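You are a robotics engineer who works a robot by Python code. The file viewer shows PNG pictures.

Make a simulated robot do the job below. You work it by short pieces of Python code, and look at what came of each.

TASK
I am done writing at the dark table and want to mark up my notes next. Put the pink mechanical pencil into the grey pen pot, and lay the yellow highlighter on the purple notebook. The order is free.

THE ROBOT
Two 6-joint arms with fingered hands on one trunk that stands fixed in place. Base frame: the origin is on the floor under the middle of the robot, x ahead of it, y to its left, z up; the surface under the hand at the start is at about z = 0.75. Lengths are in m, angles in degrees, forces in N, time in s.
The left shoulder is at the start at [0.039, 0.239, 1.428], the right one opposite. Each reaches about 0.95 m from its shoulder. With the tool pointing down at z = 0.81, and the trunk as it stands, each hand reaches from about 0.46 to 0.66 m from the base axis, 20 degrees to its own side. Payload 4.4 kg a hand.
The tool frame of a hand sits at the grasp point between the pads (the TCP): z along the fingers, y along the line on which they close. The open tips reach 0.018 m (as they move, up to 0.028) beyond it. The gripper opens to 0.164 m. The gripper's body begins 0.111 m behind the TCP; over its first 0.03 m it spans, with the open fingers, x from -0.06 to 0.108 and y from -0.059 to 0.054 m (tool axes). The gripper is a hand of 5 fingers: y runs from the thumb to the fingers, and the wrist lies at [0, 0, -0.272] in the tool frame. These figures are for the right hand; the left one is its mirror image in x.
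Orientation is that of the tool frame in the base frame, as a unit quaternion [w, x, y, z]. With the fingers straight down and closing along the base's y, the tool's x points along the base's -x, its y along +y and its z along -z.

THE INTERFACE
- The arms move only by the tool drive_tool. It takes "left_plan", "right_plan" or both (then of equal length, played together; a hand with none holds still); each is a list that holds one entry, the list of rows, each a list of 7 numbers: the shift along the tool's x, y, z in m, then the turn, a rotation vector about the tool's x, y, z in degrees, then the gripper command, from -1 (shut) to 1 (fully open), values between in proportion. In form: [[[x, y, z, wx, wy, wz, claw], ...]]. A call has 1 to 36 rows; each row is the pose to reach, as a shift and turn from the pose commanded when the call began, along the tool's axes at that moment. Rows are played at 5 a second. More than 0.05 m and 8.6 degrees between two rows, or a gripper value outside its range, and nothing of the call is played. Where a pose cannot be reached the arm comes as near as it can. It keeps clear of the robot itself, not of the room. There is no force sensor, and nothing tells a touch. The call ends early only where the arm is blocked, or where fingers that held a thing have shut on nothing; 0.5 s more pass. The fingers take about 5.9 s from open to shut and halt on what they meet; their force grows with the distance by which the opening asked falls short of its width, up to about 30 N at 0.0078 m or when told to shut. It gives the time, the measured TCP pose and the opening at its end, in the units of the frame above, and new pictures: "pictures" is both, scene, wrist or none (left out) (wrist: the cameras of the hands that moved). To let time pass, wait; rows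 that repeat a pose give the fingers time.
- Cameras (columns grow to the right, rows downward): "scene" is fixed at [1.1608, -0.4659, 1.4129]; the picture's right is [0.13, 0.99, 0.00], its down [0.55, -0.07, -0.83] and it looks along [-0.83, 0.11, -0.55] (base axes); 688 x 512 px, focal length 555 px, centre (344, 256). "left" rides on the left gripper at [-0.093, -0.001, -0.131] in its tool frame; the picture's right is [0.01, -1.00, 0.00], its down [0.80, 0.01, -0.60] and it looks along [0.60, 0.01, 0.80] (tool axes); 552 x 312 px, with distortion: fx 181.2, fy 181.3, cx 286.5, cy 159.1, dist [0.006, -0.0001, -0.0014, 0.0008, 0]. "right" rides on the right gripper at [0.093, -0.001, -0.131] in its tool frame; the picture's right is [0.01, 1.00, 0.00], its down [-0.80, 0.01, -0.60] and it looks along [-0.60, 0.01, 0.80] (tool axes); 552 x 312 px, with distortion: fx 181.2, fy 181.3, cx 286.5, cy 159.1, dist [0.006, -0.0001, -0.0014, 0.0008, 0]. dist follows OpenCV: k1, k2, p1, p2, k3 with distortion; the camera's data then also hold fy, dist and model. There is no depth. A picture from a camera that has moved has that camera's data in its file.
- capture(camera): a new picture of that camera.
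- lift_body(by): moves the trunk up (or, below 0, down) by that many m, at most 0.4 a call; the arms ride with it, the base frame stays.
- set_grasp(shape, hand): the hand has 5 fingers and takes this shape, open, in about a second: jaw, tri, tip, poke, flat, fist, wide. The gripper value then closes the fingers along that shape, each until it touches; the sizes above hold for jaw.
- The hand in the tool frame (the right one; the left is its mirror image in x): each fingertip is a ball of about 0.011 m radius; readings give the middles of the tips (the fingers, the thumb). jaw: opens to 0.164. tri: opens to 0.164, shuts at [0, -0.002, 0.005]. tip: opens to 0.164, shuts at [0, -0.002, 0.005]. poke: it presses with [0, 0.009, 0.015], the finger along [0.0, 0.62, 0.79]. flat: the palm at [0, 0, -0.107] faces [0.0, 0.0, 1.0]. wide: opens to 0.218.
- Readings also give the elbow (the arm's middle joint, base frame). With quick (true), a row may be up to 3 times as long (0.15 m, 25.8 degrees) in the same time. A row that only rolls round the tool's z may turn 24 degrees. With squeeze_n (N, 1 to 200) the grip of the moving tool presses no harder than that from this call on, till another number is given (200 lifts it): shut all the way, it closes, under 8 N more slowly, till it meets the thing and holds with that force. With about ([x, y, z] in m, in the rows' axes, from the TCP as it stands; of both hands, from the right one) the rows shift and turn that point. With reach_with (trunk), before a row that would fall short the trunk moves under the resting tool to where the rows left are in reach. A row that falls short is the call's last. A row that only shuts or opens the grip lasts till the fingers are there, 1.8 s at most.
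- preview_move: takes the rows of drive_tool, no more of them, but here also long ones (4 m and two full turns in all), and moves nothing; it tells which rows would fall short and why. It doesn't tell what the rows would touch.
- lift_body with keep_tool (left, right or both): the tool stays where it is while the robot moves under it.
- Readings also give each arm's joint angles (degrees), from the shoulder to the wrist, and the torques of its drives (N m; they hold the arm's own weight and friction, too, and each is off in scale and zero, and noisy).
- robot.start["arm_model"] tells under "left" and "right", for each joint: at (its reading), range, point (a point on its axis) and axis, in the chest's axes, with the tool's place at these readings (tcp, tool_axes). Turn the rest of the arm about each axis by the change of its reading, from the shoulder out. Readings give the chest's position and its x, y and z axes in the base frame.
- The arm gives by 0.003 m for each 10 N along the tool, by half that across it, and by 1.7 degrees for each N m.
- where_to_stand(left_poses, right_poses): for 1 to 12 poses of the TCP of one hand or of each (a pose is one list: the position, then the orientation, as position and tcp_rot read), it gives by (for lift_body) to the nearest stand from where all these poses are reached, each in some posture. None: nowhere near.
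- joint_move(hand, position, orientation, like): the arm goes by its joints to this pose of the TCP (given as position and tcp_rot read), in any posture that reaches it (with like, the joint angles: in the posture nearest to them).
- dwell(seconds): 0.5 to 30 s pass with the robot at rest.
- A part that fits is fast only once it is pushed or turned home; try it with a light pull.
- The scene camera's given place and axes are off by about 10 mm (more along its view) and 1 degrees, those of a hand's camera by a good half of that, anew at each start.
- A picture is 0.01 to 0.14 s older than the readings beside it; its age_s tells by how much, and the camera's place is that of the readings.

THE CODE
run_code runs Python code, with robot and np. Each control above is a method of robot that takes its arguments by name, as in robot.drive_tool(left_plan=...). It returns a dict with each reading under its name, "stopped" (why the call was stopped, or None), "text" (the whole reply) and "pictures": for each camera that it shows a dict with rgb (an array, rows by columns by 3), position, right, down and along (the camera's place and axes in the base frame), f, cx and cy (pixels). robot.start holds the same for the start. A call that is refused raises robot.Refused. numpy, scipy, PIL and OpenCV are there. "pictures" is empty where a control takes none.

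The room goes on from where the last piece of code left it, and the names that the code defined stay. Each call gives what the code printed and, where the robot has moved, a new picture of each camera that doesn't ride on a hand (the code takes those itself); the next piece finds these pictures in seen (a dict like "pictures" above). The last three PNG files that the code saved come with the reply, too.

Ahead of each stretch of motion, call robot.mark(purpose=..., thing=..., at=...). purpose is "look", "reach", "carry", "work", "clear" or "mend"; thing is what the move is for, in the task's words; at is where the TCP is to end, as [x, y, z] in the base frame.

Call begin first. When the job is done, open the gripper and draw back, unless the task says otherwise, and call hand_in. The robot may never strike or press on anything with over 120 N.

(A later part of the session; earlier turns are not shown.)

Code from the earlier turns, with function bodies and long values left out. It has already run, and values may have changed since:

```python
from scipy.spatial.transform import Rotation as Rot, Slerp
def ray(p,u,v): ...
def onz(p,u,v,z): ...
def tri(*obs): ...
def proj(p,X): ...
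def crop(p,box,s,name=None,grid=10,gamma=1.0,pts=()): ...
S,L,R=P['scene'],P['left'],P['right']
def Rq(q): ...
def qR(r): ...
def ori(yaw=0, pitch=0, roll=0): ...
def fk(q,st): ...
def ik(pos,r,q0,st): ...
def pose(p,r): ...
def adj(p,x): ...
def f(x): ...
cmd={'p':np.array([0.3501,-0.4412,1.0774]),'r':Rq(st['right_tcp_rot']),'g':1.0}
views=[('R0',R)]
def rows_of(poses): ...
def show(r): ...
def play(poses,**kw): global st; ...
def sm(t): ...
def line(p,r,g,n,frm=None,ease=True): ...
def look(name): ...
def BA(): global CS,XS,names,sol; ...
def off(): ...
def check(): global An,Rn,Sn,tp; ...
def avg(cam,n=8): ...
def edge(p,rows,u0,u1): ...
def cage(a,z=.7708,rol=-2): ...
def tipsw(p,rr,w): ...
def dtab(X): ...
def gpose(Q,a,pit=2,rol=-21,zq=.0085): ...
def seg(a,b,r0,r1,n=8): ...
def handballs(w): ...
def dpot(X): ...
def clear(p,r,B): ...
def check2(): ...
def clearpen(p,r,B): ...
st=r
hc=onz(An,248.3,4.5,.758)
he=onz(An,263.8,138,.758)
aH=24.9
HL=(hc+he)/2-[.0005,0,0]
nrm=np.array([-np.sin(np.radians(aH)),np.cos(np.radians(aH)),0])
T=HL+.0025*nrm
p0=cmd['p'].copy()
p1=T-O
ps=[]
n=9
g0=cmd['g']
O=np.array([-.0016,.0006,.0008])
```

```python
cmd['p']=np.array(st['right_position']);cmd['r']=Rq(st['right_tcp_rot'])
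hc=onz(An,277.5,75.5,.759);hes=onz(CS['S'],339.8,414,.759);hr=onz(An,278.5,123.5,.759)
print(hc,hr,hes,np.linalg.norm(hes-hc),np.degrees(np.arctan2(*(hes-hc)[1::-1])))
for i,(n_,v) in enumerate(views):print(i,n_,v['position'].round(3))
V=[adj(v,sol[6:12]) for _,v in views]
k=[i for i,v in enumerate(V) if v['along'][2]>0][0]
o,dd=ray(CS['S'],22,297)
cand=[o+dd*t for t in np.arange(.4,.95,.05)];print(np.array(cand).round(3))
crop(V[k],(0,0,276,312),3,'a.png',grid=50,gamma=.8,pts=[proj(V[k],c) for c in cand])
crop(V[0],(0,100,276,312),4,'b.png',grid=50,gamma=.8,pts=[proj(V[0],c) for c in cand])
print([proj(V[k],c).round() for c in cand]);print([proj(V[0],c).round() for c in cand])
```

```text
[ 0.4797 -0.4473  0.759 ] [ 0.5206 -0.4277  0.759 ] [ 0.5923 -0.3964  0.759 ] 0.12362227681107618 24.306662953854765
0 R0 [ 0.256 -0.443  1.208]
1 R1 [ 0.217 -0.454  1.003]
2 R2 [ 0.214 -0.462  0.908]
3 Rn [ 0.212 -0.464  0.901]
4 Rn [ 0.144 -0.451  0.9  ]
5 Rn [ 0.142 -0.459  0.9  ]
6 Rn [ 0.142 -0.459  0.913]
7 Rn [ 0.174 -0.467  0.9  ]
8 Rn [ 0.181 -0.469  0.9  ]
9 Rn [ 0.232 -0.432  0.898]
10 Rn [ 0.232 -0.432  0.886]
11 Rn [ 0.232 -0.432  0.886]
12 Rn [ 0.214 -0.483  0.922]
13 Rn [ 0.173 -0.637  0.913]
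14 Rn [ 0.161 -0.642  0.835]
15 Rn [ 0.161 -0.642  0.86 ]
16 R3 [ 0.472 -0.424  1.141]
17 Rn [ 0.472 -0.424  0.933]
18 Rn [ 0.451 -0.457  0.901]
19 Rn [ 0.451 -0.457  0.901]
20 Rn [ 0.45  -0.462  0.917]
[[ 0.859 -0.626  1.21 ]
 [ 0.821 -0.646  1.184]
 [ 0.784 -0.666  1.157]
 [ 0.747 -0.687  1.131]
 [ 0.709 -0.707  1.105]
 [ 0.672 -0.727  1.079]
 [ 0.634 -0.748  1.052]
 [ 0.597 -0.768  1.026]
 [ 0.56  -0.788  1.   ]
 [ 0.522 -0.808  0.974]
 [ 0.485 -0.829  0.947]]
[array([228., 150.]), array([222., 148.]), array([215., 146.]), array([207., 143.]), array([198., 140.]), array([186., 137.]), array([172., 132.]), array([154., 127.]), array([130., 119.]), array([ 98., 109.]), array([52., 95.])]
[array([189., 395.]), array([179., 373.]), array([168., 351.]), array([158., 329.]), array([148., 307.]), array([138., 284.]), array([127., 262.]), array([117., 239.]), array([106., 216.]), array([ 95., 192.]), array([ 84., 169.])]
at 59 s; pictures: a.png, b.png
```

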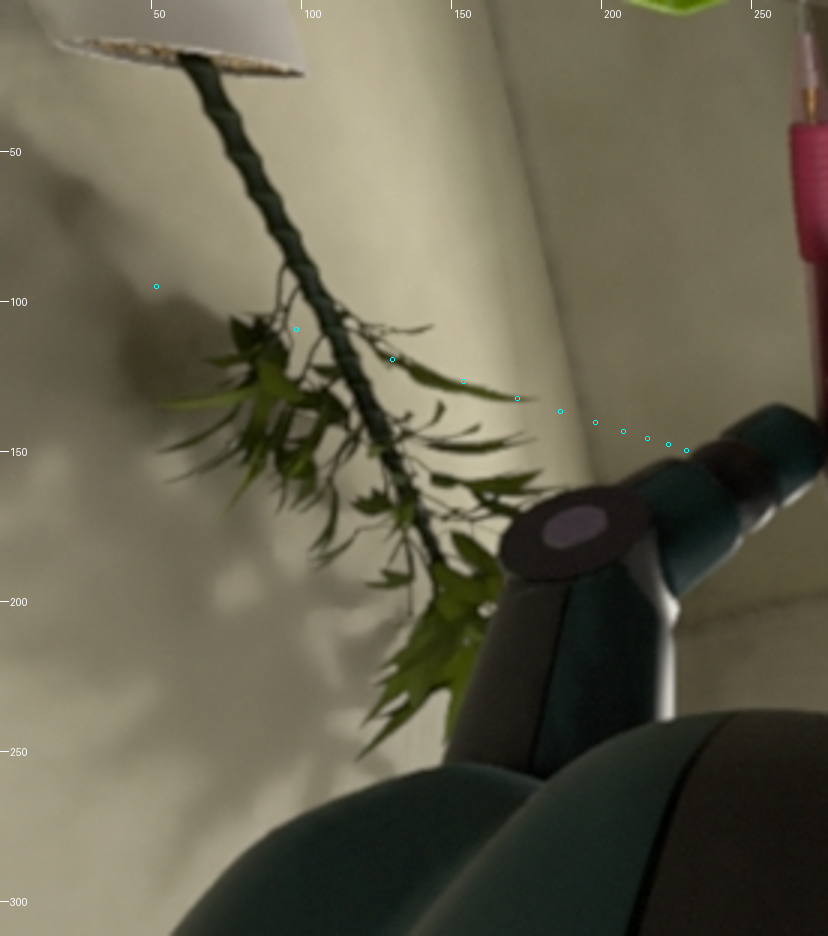

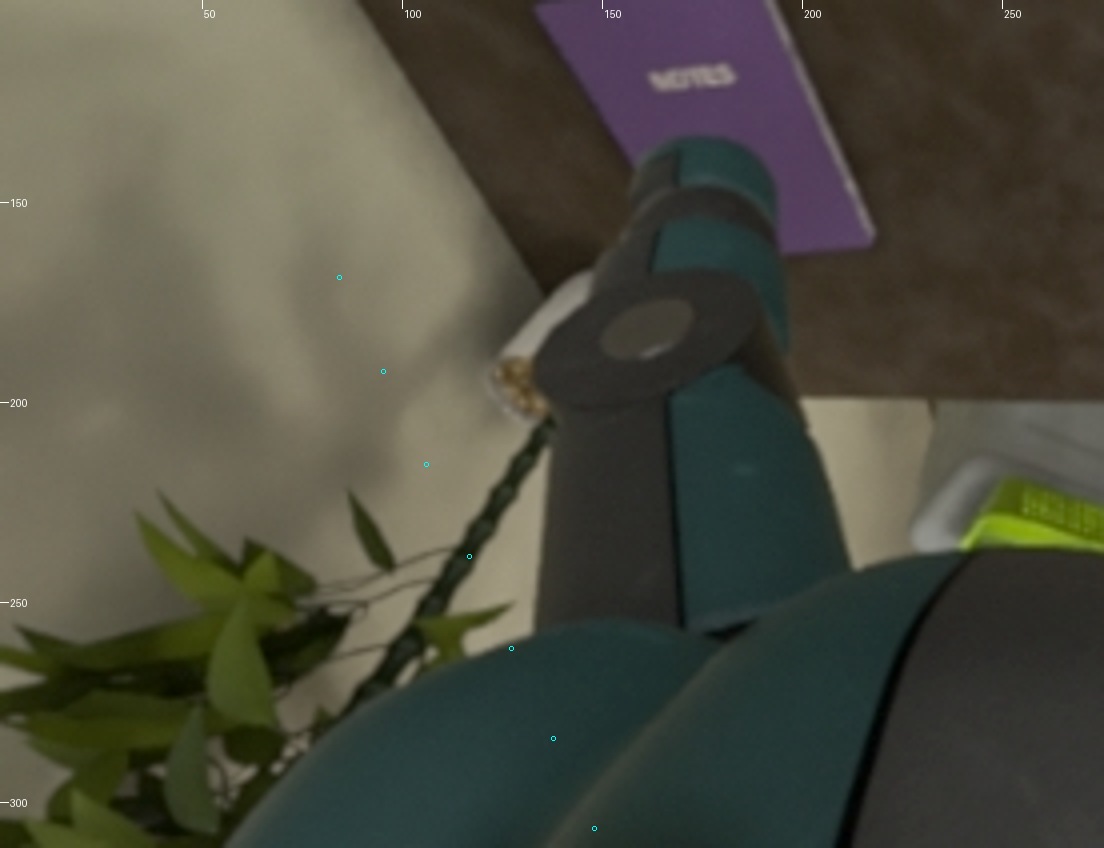

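```python
print('leaves',tri((V[k],53,134),(V[0],34,228)),tri((V[k],53,150),(V[0],40,222)),tri((V[k],77,105),(V[0],87,222)))
aH=24.8;HL=np.array([.5365,-.4212,.759]);T=HL.copy();T[2]=.790
robot.mark(purpose='mend',thing='yellow highlighter',at=[.5365,-.4212,.769])
O=np.zeros(3);p0=cmd['p'].copy();n=27;g1=.142/.082-1;ps=[]
for i in range(1,n+1):
    t=i/n;s=sm(t);b=np.sin(np.pi*t)**.7 if i<n else 0
    ps.append((p0+(T-p0)*s+[0,0,.009*b],Rot.from_rotvec(np.radians(-(1*(1-s)+1.0*b))*nrm)*ori(aH+90*s,0,-1*(1-s)),-1+(g1+1)*min(1,i/26)))
pv=robot.preview_move(right_plan=[rows_of(ps)])['text'];print(pv)
assert pv.startswith('every')
r=play(ps);check()
crop(Rn,(160,60,420,220),5,'b.png',gamma=.7,pts=[proj(An,t) for t in tp])
```

```text
leaves (array([ 0.5703, -0.9078,  1.0215]), [0.0025, 0.0025]) (array([ 0.5401, -0.8854,  1.03  ]), [0.0106, 0.0106]) (array([ 0.6128, -0.8783,  0.9802]), [0.0011, 0.0011])
every row is in reach
right fingertips at the last pose, as now bent (base frame): [[0.547, -0.463, 0.783], [0.535, -0.437, 0.783], [0.523, -0.411, 0.783], [0.511, -0.385, 0.783], [0.549, -0.415, 0.787]]
stopped None
time_s 64.4
right_position [0.5371, -0.42, 0.7911]
right_tcp_rot [0.001, 0.843, -0.538, 0.002]
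right_opening 0.141
right_fingertips [[0.0424, 0.0815, 0.0068], [0.014, 0.0822, 0.0054], [-0.0139, 0.0822, 0.0065], [-0.0432, 0.0825, 0.0057], [-0.0002, -0.085, 0.0043]]
right_joint angles [28.3, 35.9, 0.0, 86.2, -143.7, 111.8, -18.6]
right_joint torques [20.9, 13.41, 0.34, 7.02, -0.36, -0.01, -0.31]
right_elbow [0.2178, -0.4354, 0.9673]
chest position [0.0168, -0.0047, 1.207]
tips [[0.4811, -0.4928, 0.7845], [0.4685, -0.4673, 0.7857], [0.4567, -0.442, 0.7845], [0.4441, -0.4156, 0.7852], [0.6141, -0.384, 0.7868]]
err [0.0006 0.0012 0.0011] [ 0.03  0.25 -0.11]
at 64 s; pictures: scene, a.png, c.png, b.png
```

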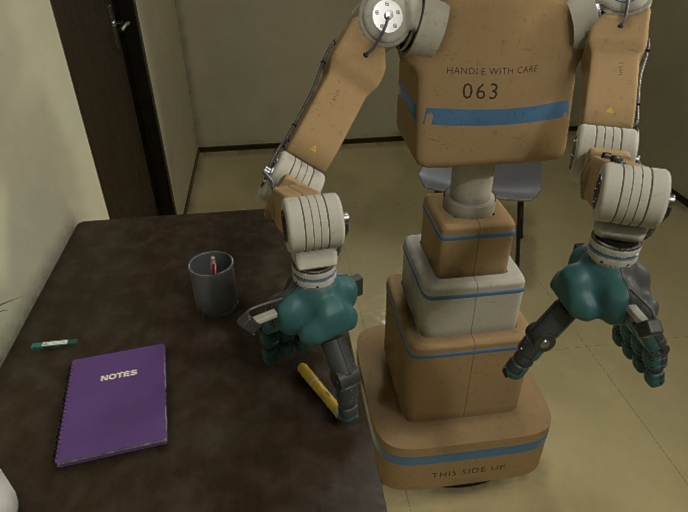

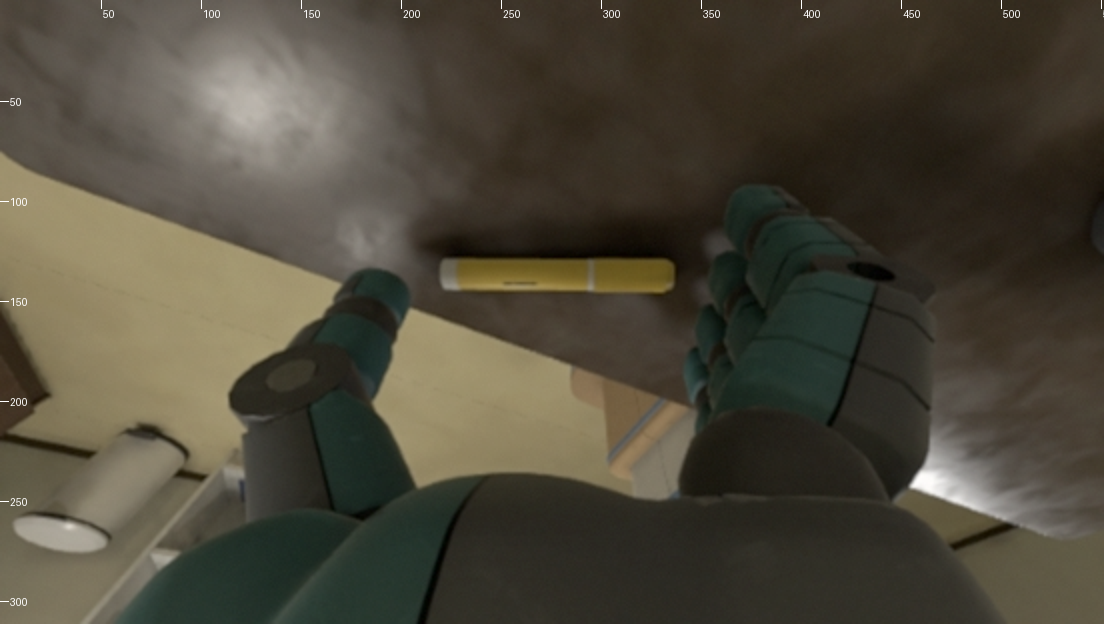

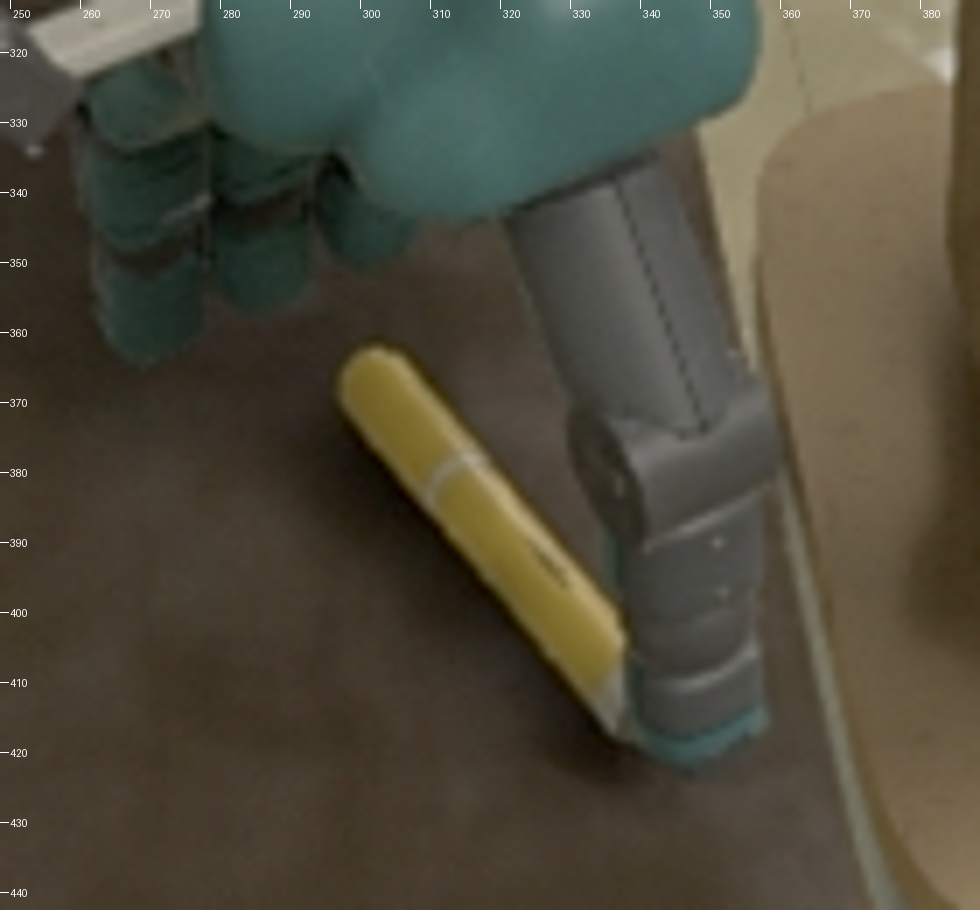

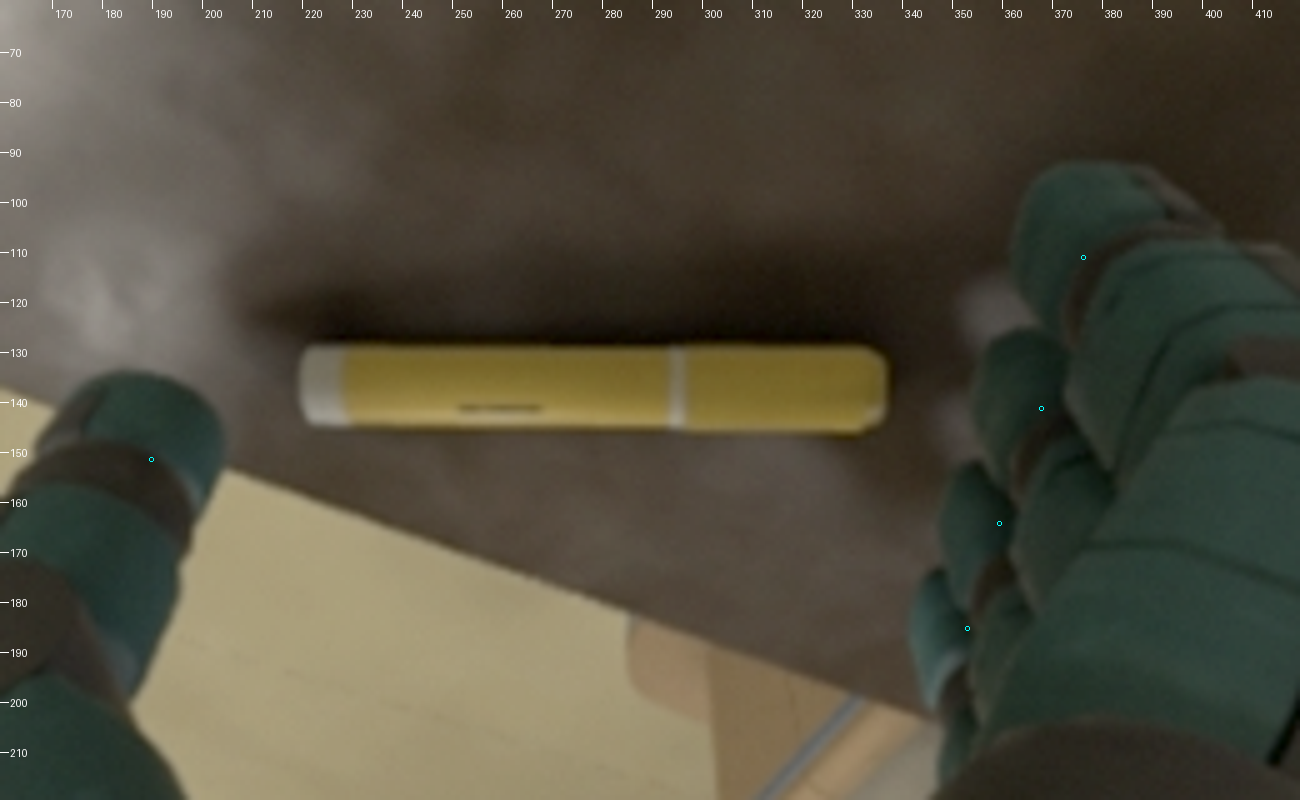

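```python
Rm=Rq(st['right_tcp_rot']);pp=np.array(st['right_position'])
caps=[adj(robot.capture(camera='right')['pictures']['right'],sol[6:12]) for _ in range(3)]
eW=np.mean([onz(c,220.5,136.5,.759) for c in caps],0);eC=np.mean([onz(c,336.3,137.3,.759) for c in caps],0)
lW,lC=Rm.inv().apply(eW-pp),Rm.inv().apply(eC-pp);print(eW,eC,lW,lC)
mid=(lW+lC)/2;dyaw=np.degrees(np.arctan2(lC[0]-lW[0],lC[1]-lW[1]));print(mid,dyaw)
assert abs(mid[0])<.005 and abs(mid[1])<.006 and abs(dyaw)<2
aH2=np.degrees(np.arctan2(*(eW-eC)[1::-1]))
T=pp+Rm.apply([mid[0]*.7,mid[1]+.0005,0]);T[2]=.7688
O=np.array([.0003,.0006,.0005])
r=play(line(T-O,ori(aH2+90,0,-.3),.139/.082-1,5));check()
crop(Rn,(160,60,420,220),5,'b.png',gamma=.7,pts=[proj(An,t) for t in tp])
```

```text
[ 0.5952 -0.3937  0.759 ] [ 0.4827 -0.4479  0.759 ] [ 0.0005 -0.0638  0.0321] [0.0022 0.0611 0.0321]
[ 0.0013 -0.0013  0.0321] 0.7803459264791286
stopped None
time_s 65.6
right_position [0.538, -0.4203, 0.7677]
right_tcp_rot [0.002, 0.847, -0.531, -0.002]
right_opening 0.1394
right_fingertips [[0.0424, 0.0801, 0.0066], [0.0138, 0.0795, 0.0068], [-0.014, 0.0797, 0.0072], [-0.0435, 0.0799, 0.0074], [0.0, -0.0843, 0.0038]]
right_joint angles [27.8, 34.3, 0.0, 83.6, -145.6, 109.3, -21.2]
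right_joint torques [21.83, 13.3, 0.42, 7.34, -0.42, 0.01, -0.26]
right_elbow [0.2195, -0.4234, 0.9623]
chest position [0.0168, -0.0047, 1.207]
tips [[0.4843, -0.4934, 0.7615], [0.4724, -0.4674, 0.7613], [0.4601, -0.4424, 0.761], [0.4471, -0.416, 0.7608], [0.6139, -0.3836, 0.7634]]
err [ 0.0001  0.0008 -0.0006] [-0.02 -0.07 -0.14]
at 66 s; pictures: scene, a.png, c.png, b.png
```

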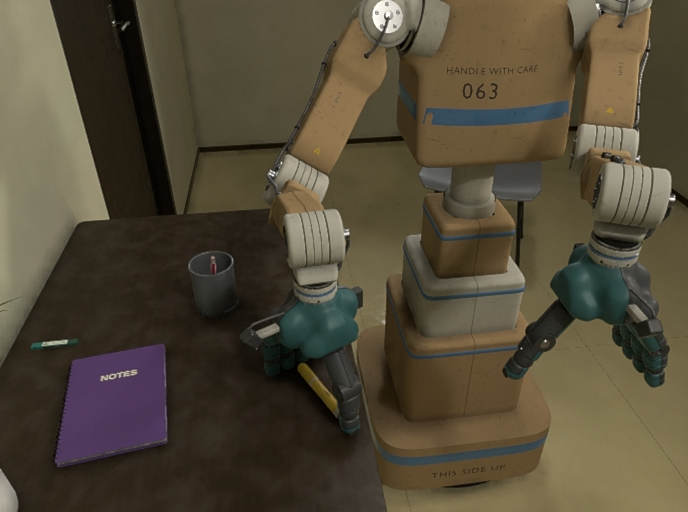

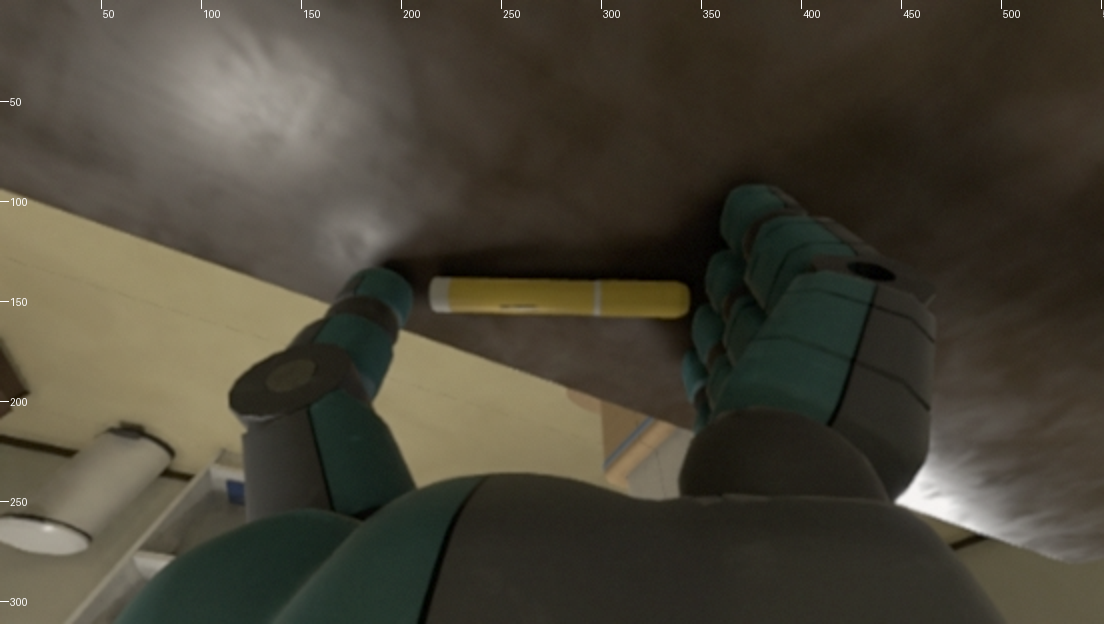

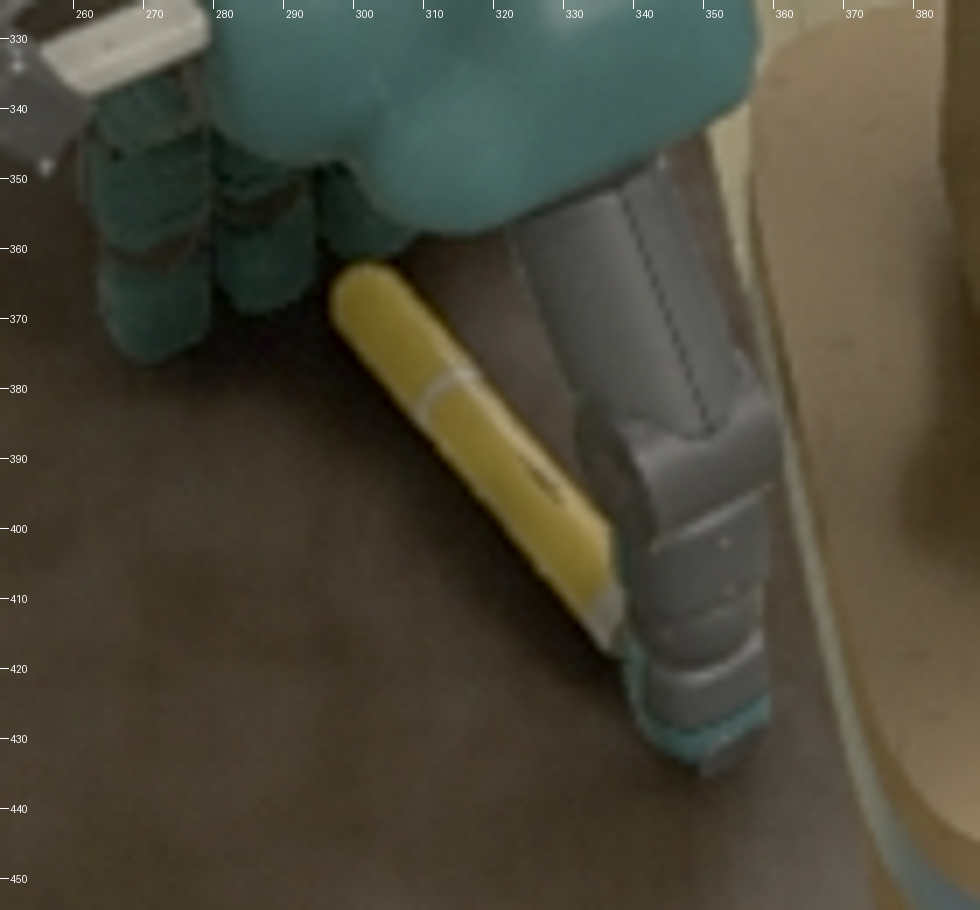

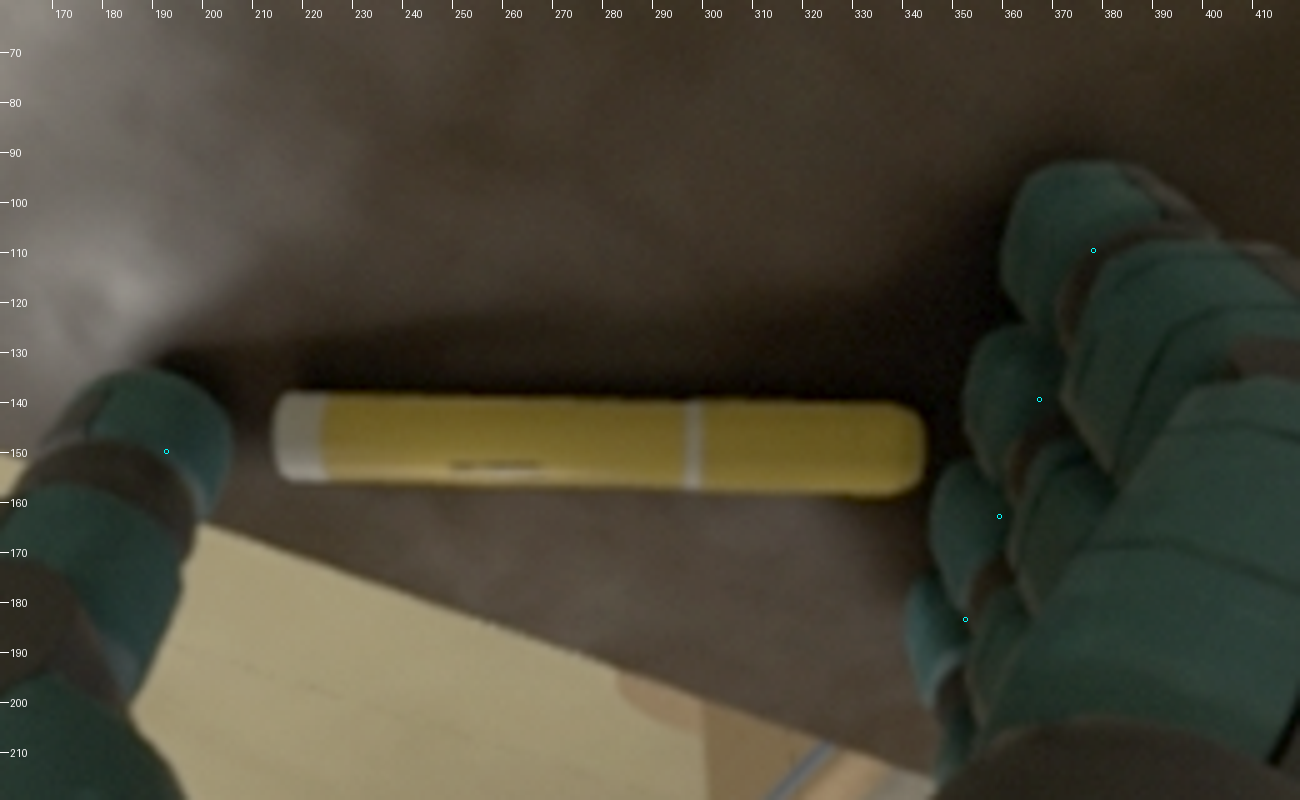

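```python
r=play([(cmd['p'],cmd['r'],-1.0)],squeeze_n=4);check();grasp=st
crop(Rn,(160,60,420,220),5,'b.png',gamma=.7,pts=[proj(An,t) for t in tp])
```

```text
stopped None
time_s 68.2
right_position [0.5379, -0.4202, 0.7677]
right_tcp_rot [0.001, 0.847, -0.531, -0.001]
right_opening 0.1133
right_fingertips [[0.0429, 0.0642, 0.0053], [0.0137, 0.0639, 0.0065], [-0.0148, 0.0641, 0.006], [-0.0434, 0.0642, 0.0059], [0.0, -0.0762, 0.0028]]
right_joint angles [27.8, 34.3, 0.0, 83.6, -145.6, 109.3, -21.2]
right_joint torques [21.64, 13.68, 0.36, 6.69, -0.34, 0.03, -0.3]
right_elbow [0.2167, -0.4255, 0.9596]
chest position [0.0168, -0.0047, 1.207]
tips [[0.4988, -0.4868, 0.7625], [0.4863, -0.4604, 0.7614], [0.4737, -0.4348, 0.7619], [0.4612, -0.4091, 0.762], [0.6065, -0.387, 0.7647]]
err [-0.      0.0009 -0.0006] [ 0.14 -0.04 -0.14]
at 68 s; pictures: scene, a.png, c.png, b.png
```

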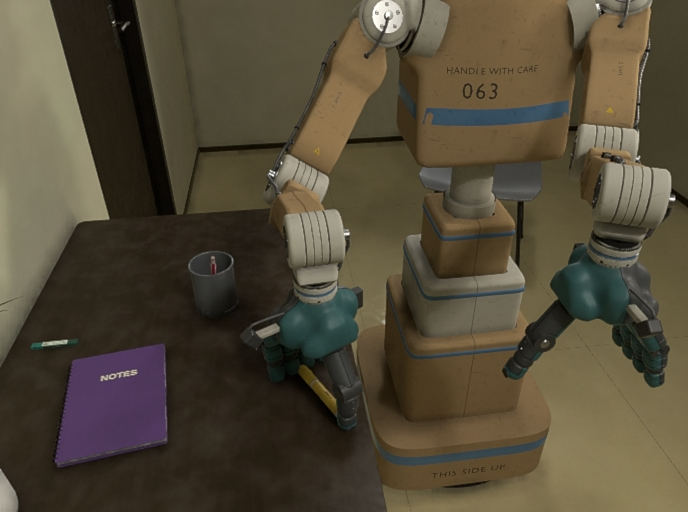

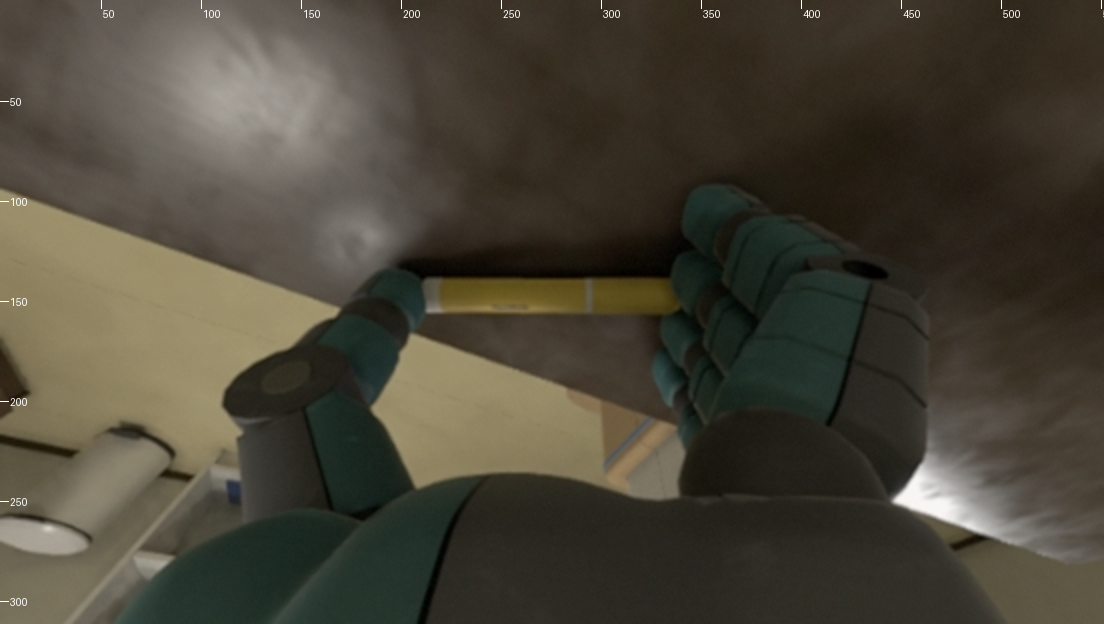

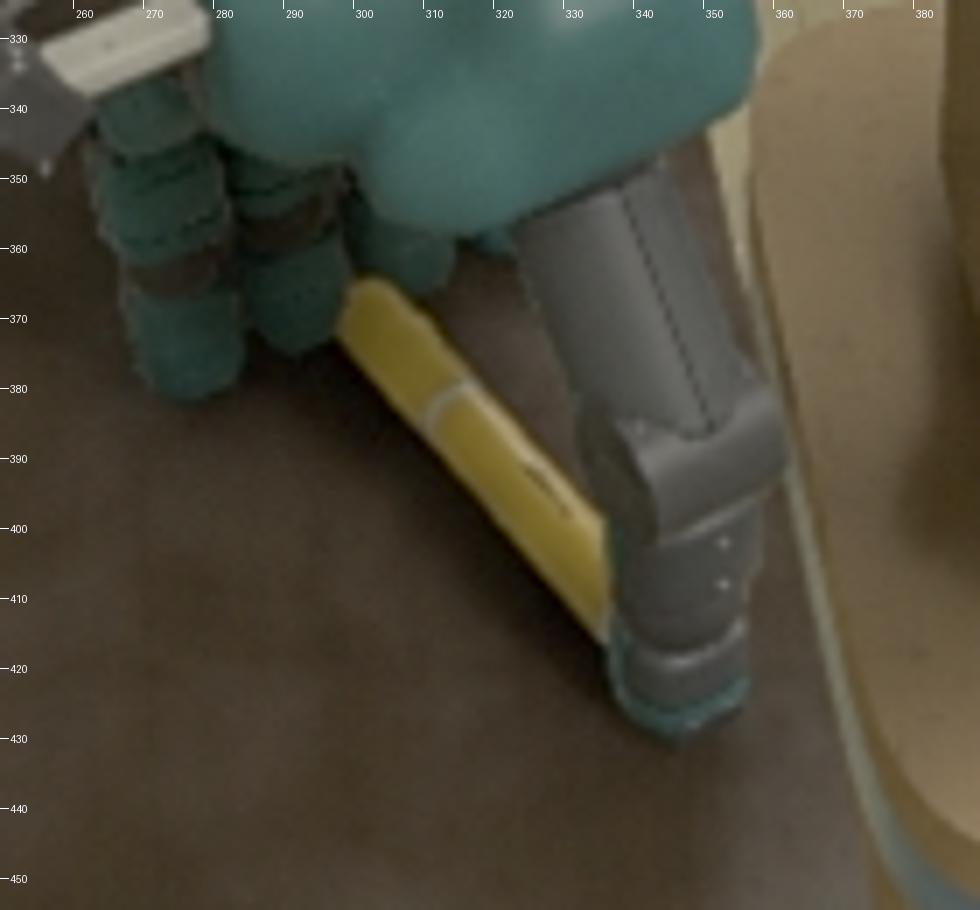

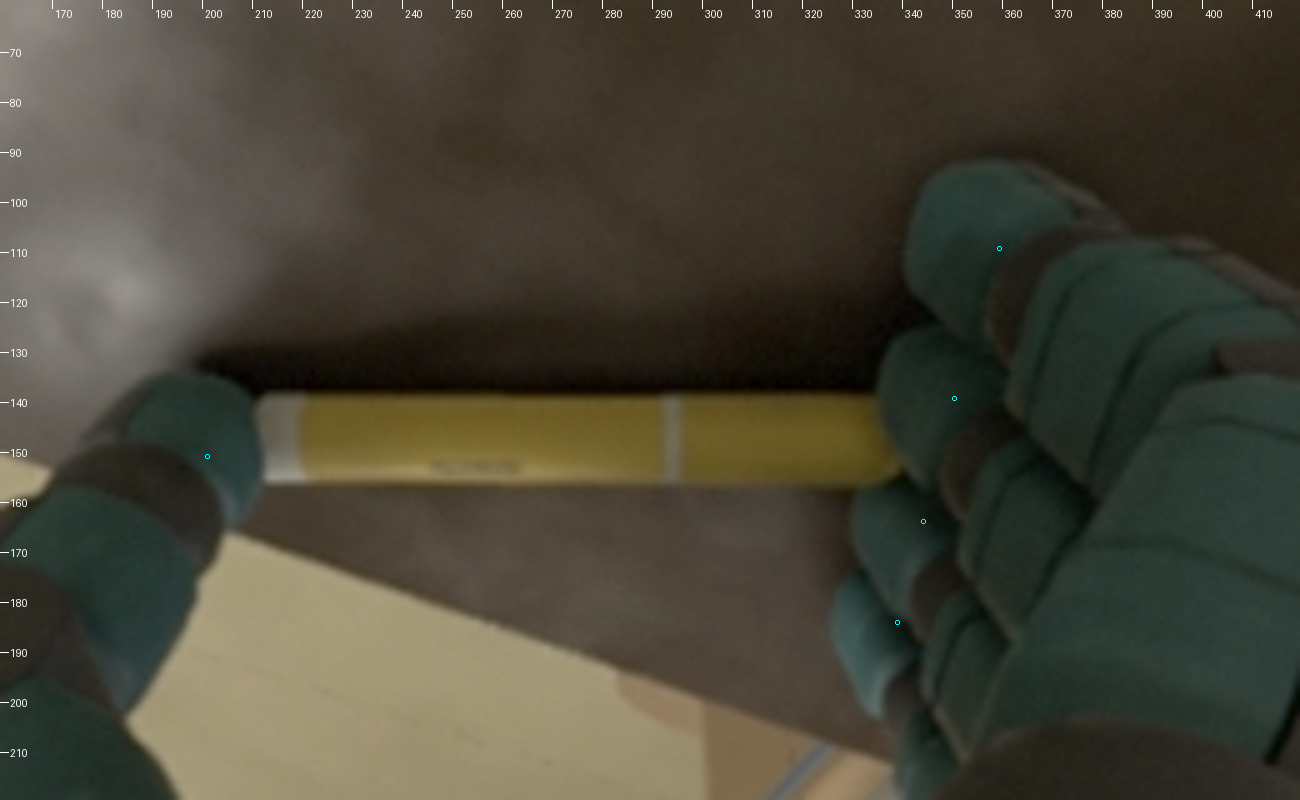

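```python
robot.mark(purpose='carry',thing='yellow highlighter',at=[.488,-.727,.779])
r=play(line(cmd['p']+[0,-.004,.016],cmd['r'],-1,4));check()
crop(Rn,(160,60,420,220),5,'b.png',gamma=.7,pts=[proj(An,t) for t in tp])
```

```text
stopped None
time_s 69.4
right_position [0.5369, -0.4255, 0.7845]
right_tcp_rot [0.0, 0.848, -0.53, -0.002]
right_opening 0.113
right_fingertips [[0.0429, 0.0642, 0.0053], [0.0137, 0.0639, 0.0065], [-0.0148, 0.0641, 0.006], [-0.0434, 0.0642, 0.0059], [0.0, -0.0762, 0.0028]]
right_joint angles [28.4, 35.9, 0.0, 84.7, -143.8, 110.8, -20.5]
right_joint torques [22.9, 14.66, 0.3, 6.78, -0.29, 0.06, -0.37]
right_elbow [0.2192, -0.4329, 0.9697]
chest position [0.0168, -0.0048, 1.207]
tips [[0.498, -0.4922, 0.7792], [0.4854, -0.4658, 0.7781], [0.4728, -0.4403, 0.7787], [0.4602, -0.4146, 0.7789], [0.6054, -0.3921, 0.7815]]
err [-0.001  -0.0004  0.0002] [ 0.18 -0.19 -0.3 ]
at 69 s; pictures: scene, a.png, c.png, b.png
```

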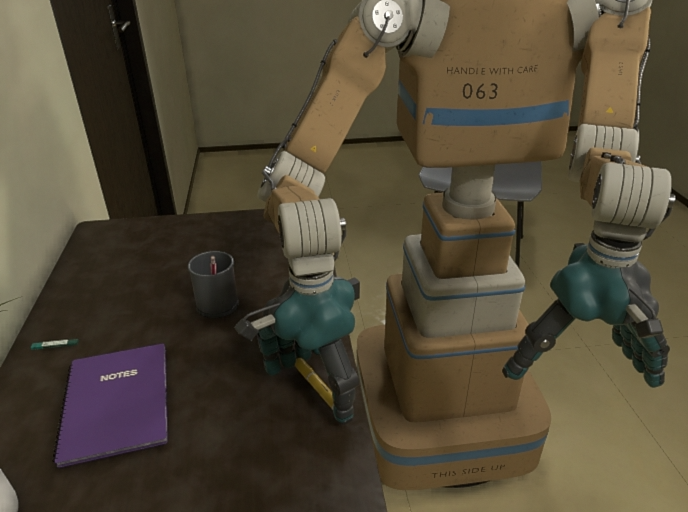

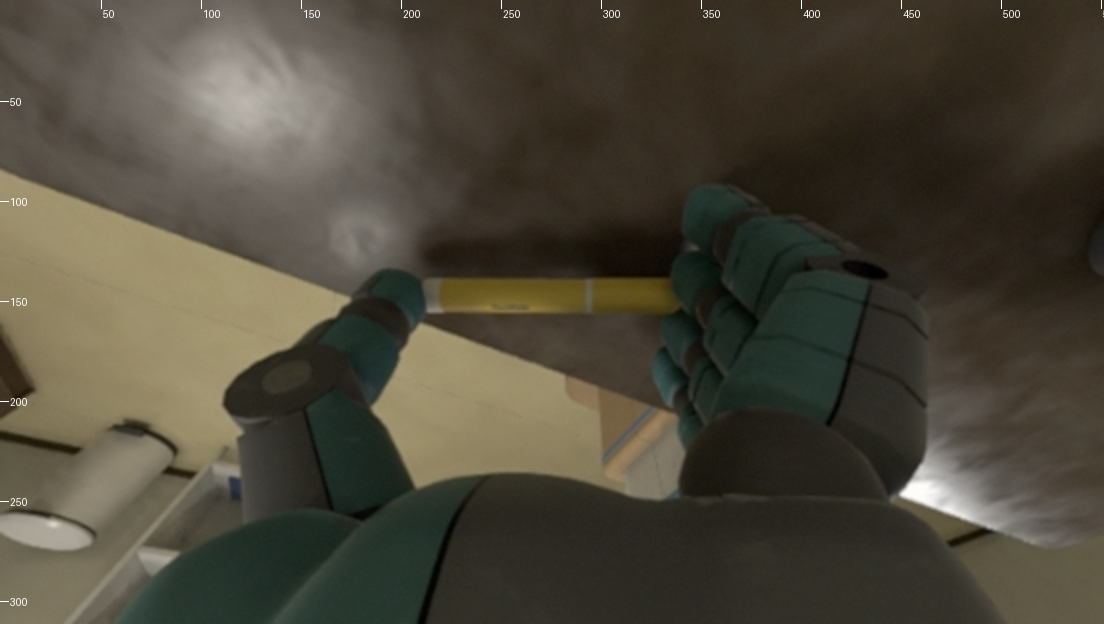

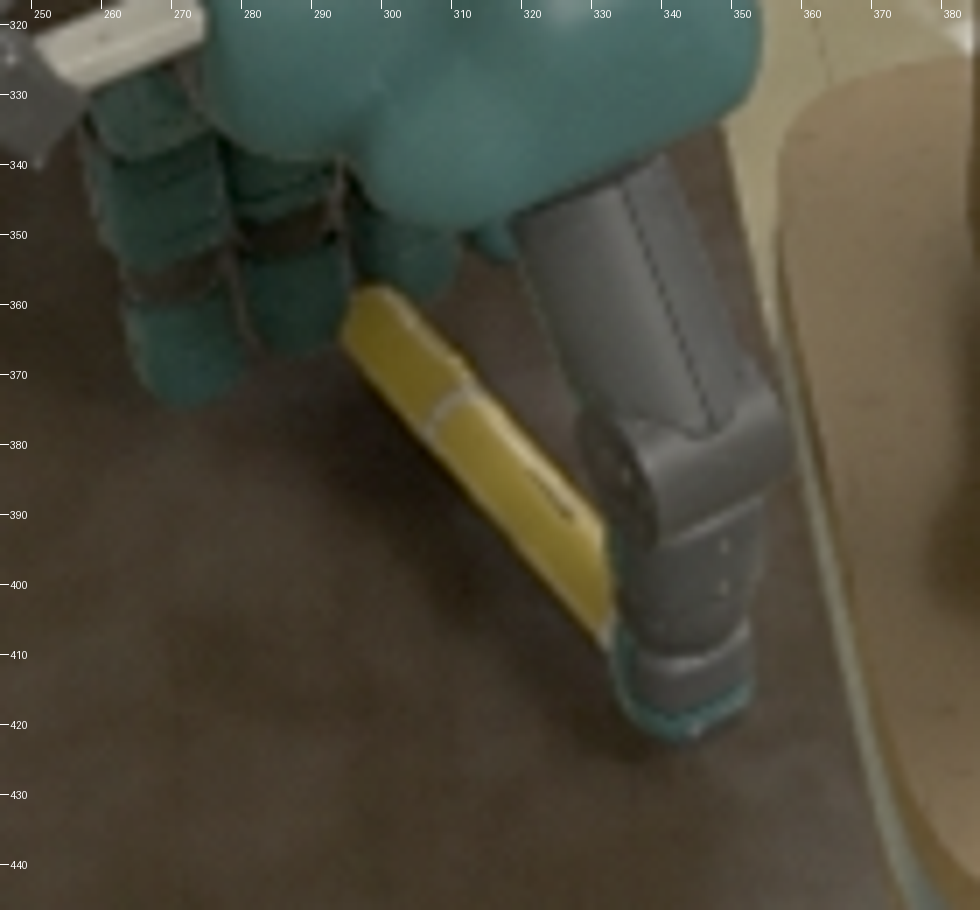

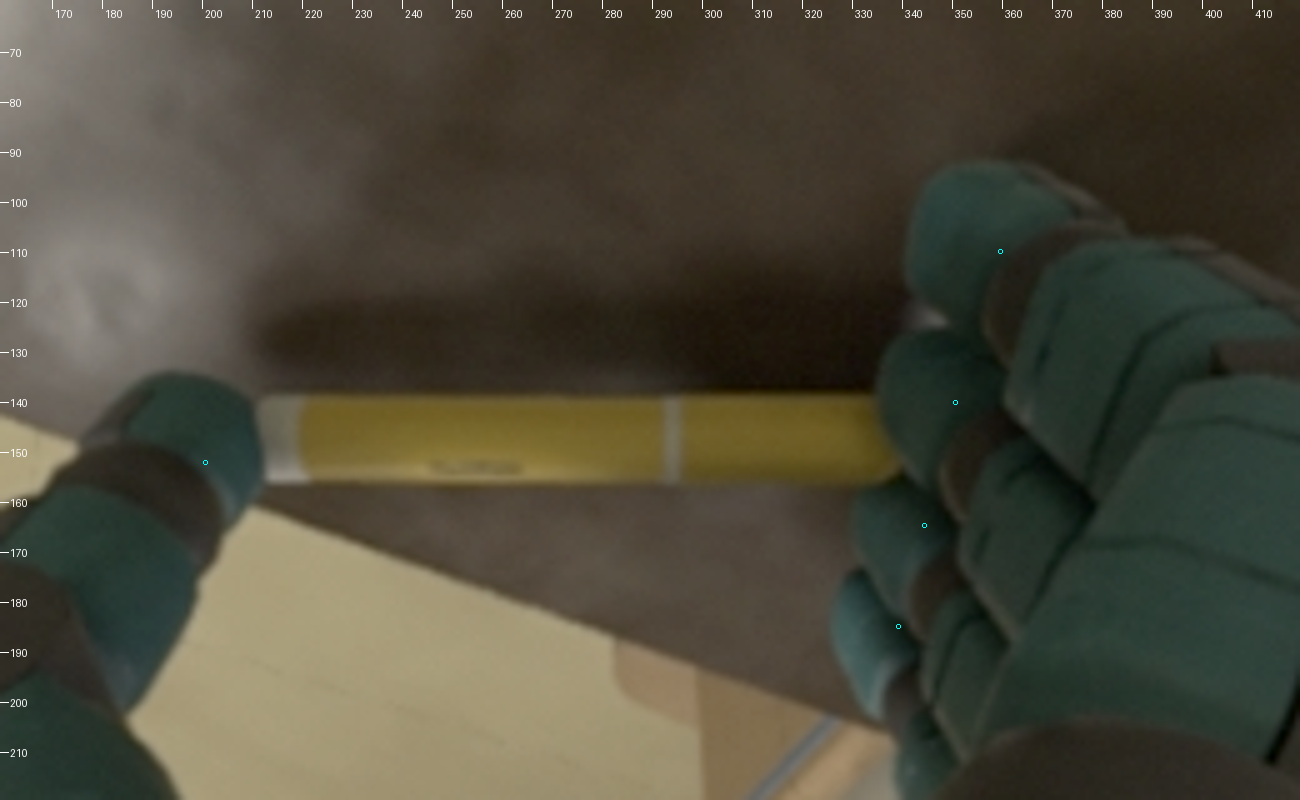

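```python
O=np.array([-.0005,.0003,0.])
TN=np.array([.488,-.724,.792]);rN=ori(100,1,-.2)
p0=cmd['p'].copy();n=17;ps=[];q=st['right_joint angles'];HB=handballs(.115)
for i,(p,rr,g_) in enumerate(line(TN-O,rN,-1,n)):
    t=(i+1)/n;p=p+[0,0,.016*np.sin(np.pi*t)];ps.append((p,rr,-1))
    q,e=ik(p,rr,q,st)
    if i%2==0: print(q.round(),round(e,4),clearpen(p,rr,HB).round(3))
pv=robot.preview_move(right_plan=[rows_of(ps+[(TN-O-[0,0,.016],rN,-1)])])['text'];print(pv)
assert pv.startswith('every')
r=play(ps);check()
crop(S,(130,410,190,460),16,'b.png',gamma=.6)
```

```text
[  29.   36.    0.   82. -144.  110.  -22.] 0.0 0.159
[  29.   39.    0.   81. -142.  109.  -21.] 0.0 0.145
[  28.   43.    0.   79. -138.  107.  -22.] 0.0 0.123
[  28.   48.    0.   74. -134.  104.  -24.] 0.0 0.099
[  28.   53.    0.   68. -132.  101.  -27.] 0.0 0.079
[  30.   56.    0.   59. -131.   97.  -31.] 0.0 0.079
[  33.   57.    0.   48. -132.   94.  -37.] 0.0 0.096
[  37.   58.    0.   38. -134.   90.  -42.] 0.0 0.113
[  40.   57.    0.   32. -135.   88.  -45.] 0.0 0.121
every row is in reach
right fingertips at the last pose, as now bent (base frame): [[0.434, -0.777, 0.772], [0.429, -0.749, 0.771], [0.424, -0.721, 0.77], [0.419, -0.693, 0.77], [0.564, -0.71, 0.774]]
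stopped None
time_s 73.5
right_position [0.4902, -0.7232, 0.793]
right_tcp_rot [0.006, 0.766, -0.642, 0.004]
right_opening 0.1129
right_fingertips [[0.0429, 0.0642, 0.0053], [0.0137, 0.0639, 0.0065], [-0.0148, 0.0641, 0.006], [-0.0434, 0.0642, 0.0059], [0.0, -0.0762, 0.0028]]
right_joint angles [36.2, 58.5, 0.0, 38.4, -132.8, 90.5, -41.9]
right_joint torques [20.78, 22.84, 0.66, 5.58, -0.59, -0.17, -0.37]
right_elbow [0.2185, -0.5223, 1.0859]
chest position [0.0175, -0.0052, 1.2056]
tips [[0.4345, -0.7767, 0.7886], [0.4297, -0.7479, 0.7869], [0.4245, -0.7199, 0.7871], [0.4194, -0.6918, 0.7868], [0.5652, -0.7099, 0.7899]]
err [0.0017 0.0011 0.001 ] [-0.03 -0.21 -0.07]
at 73 s; pictures: scene, a.png, c.png, b.png
```

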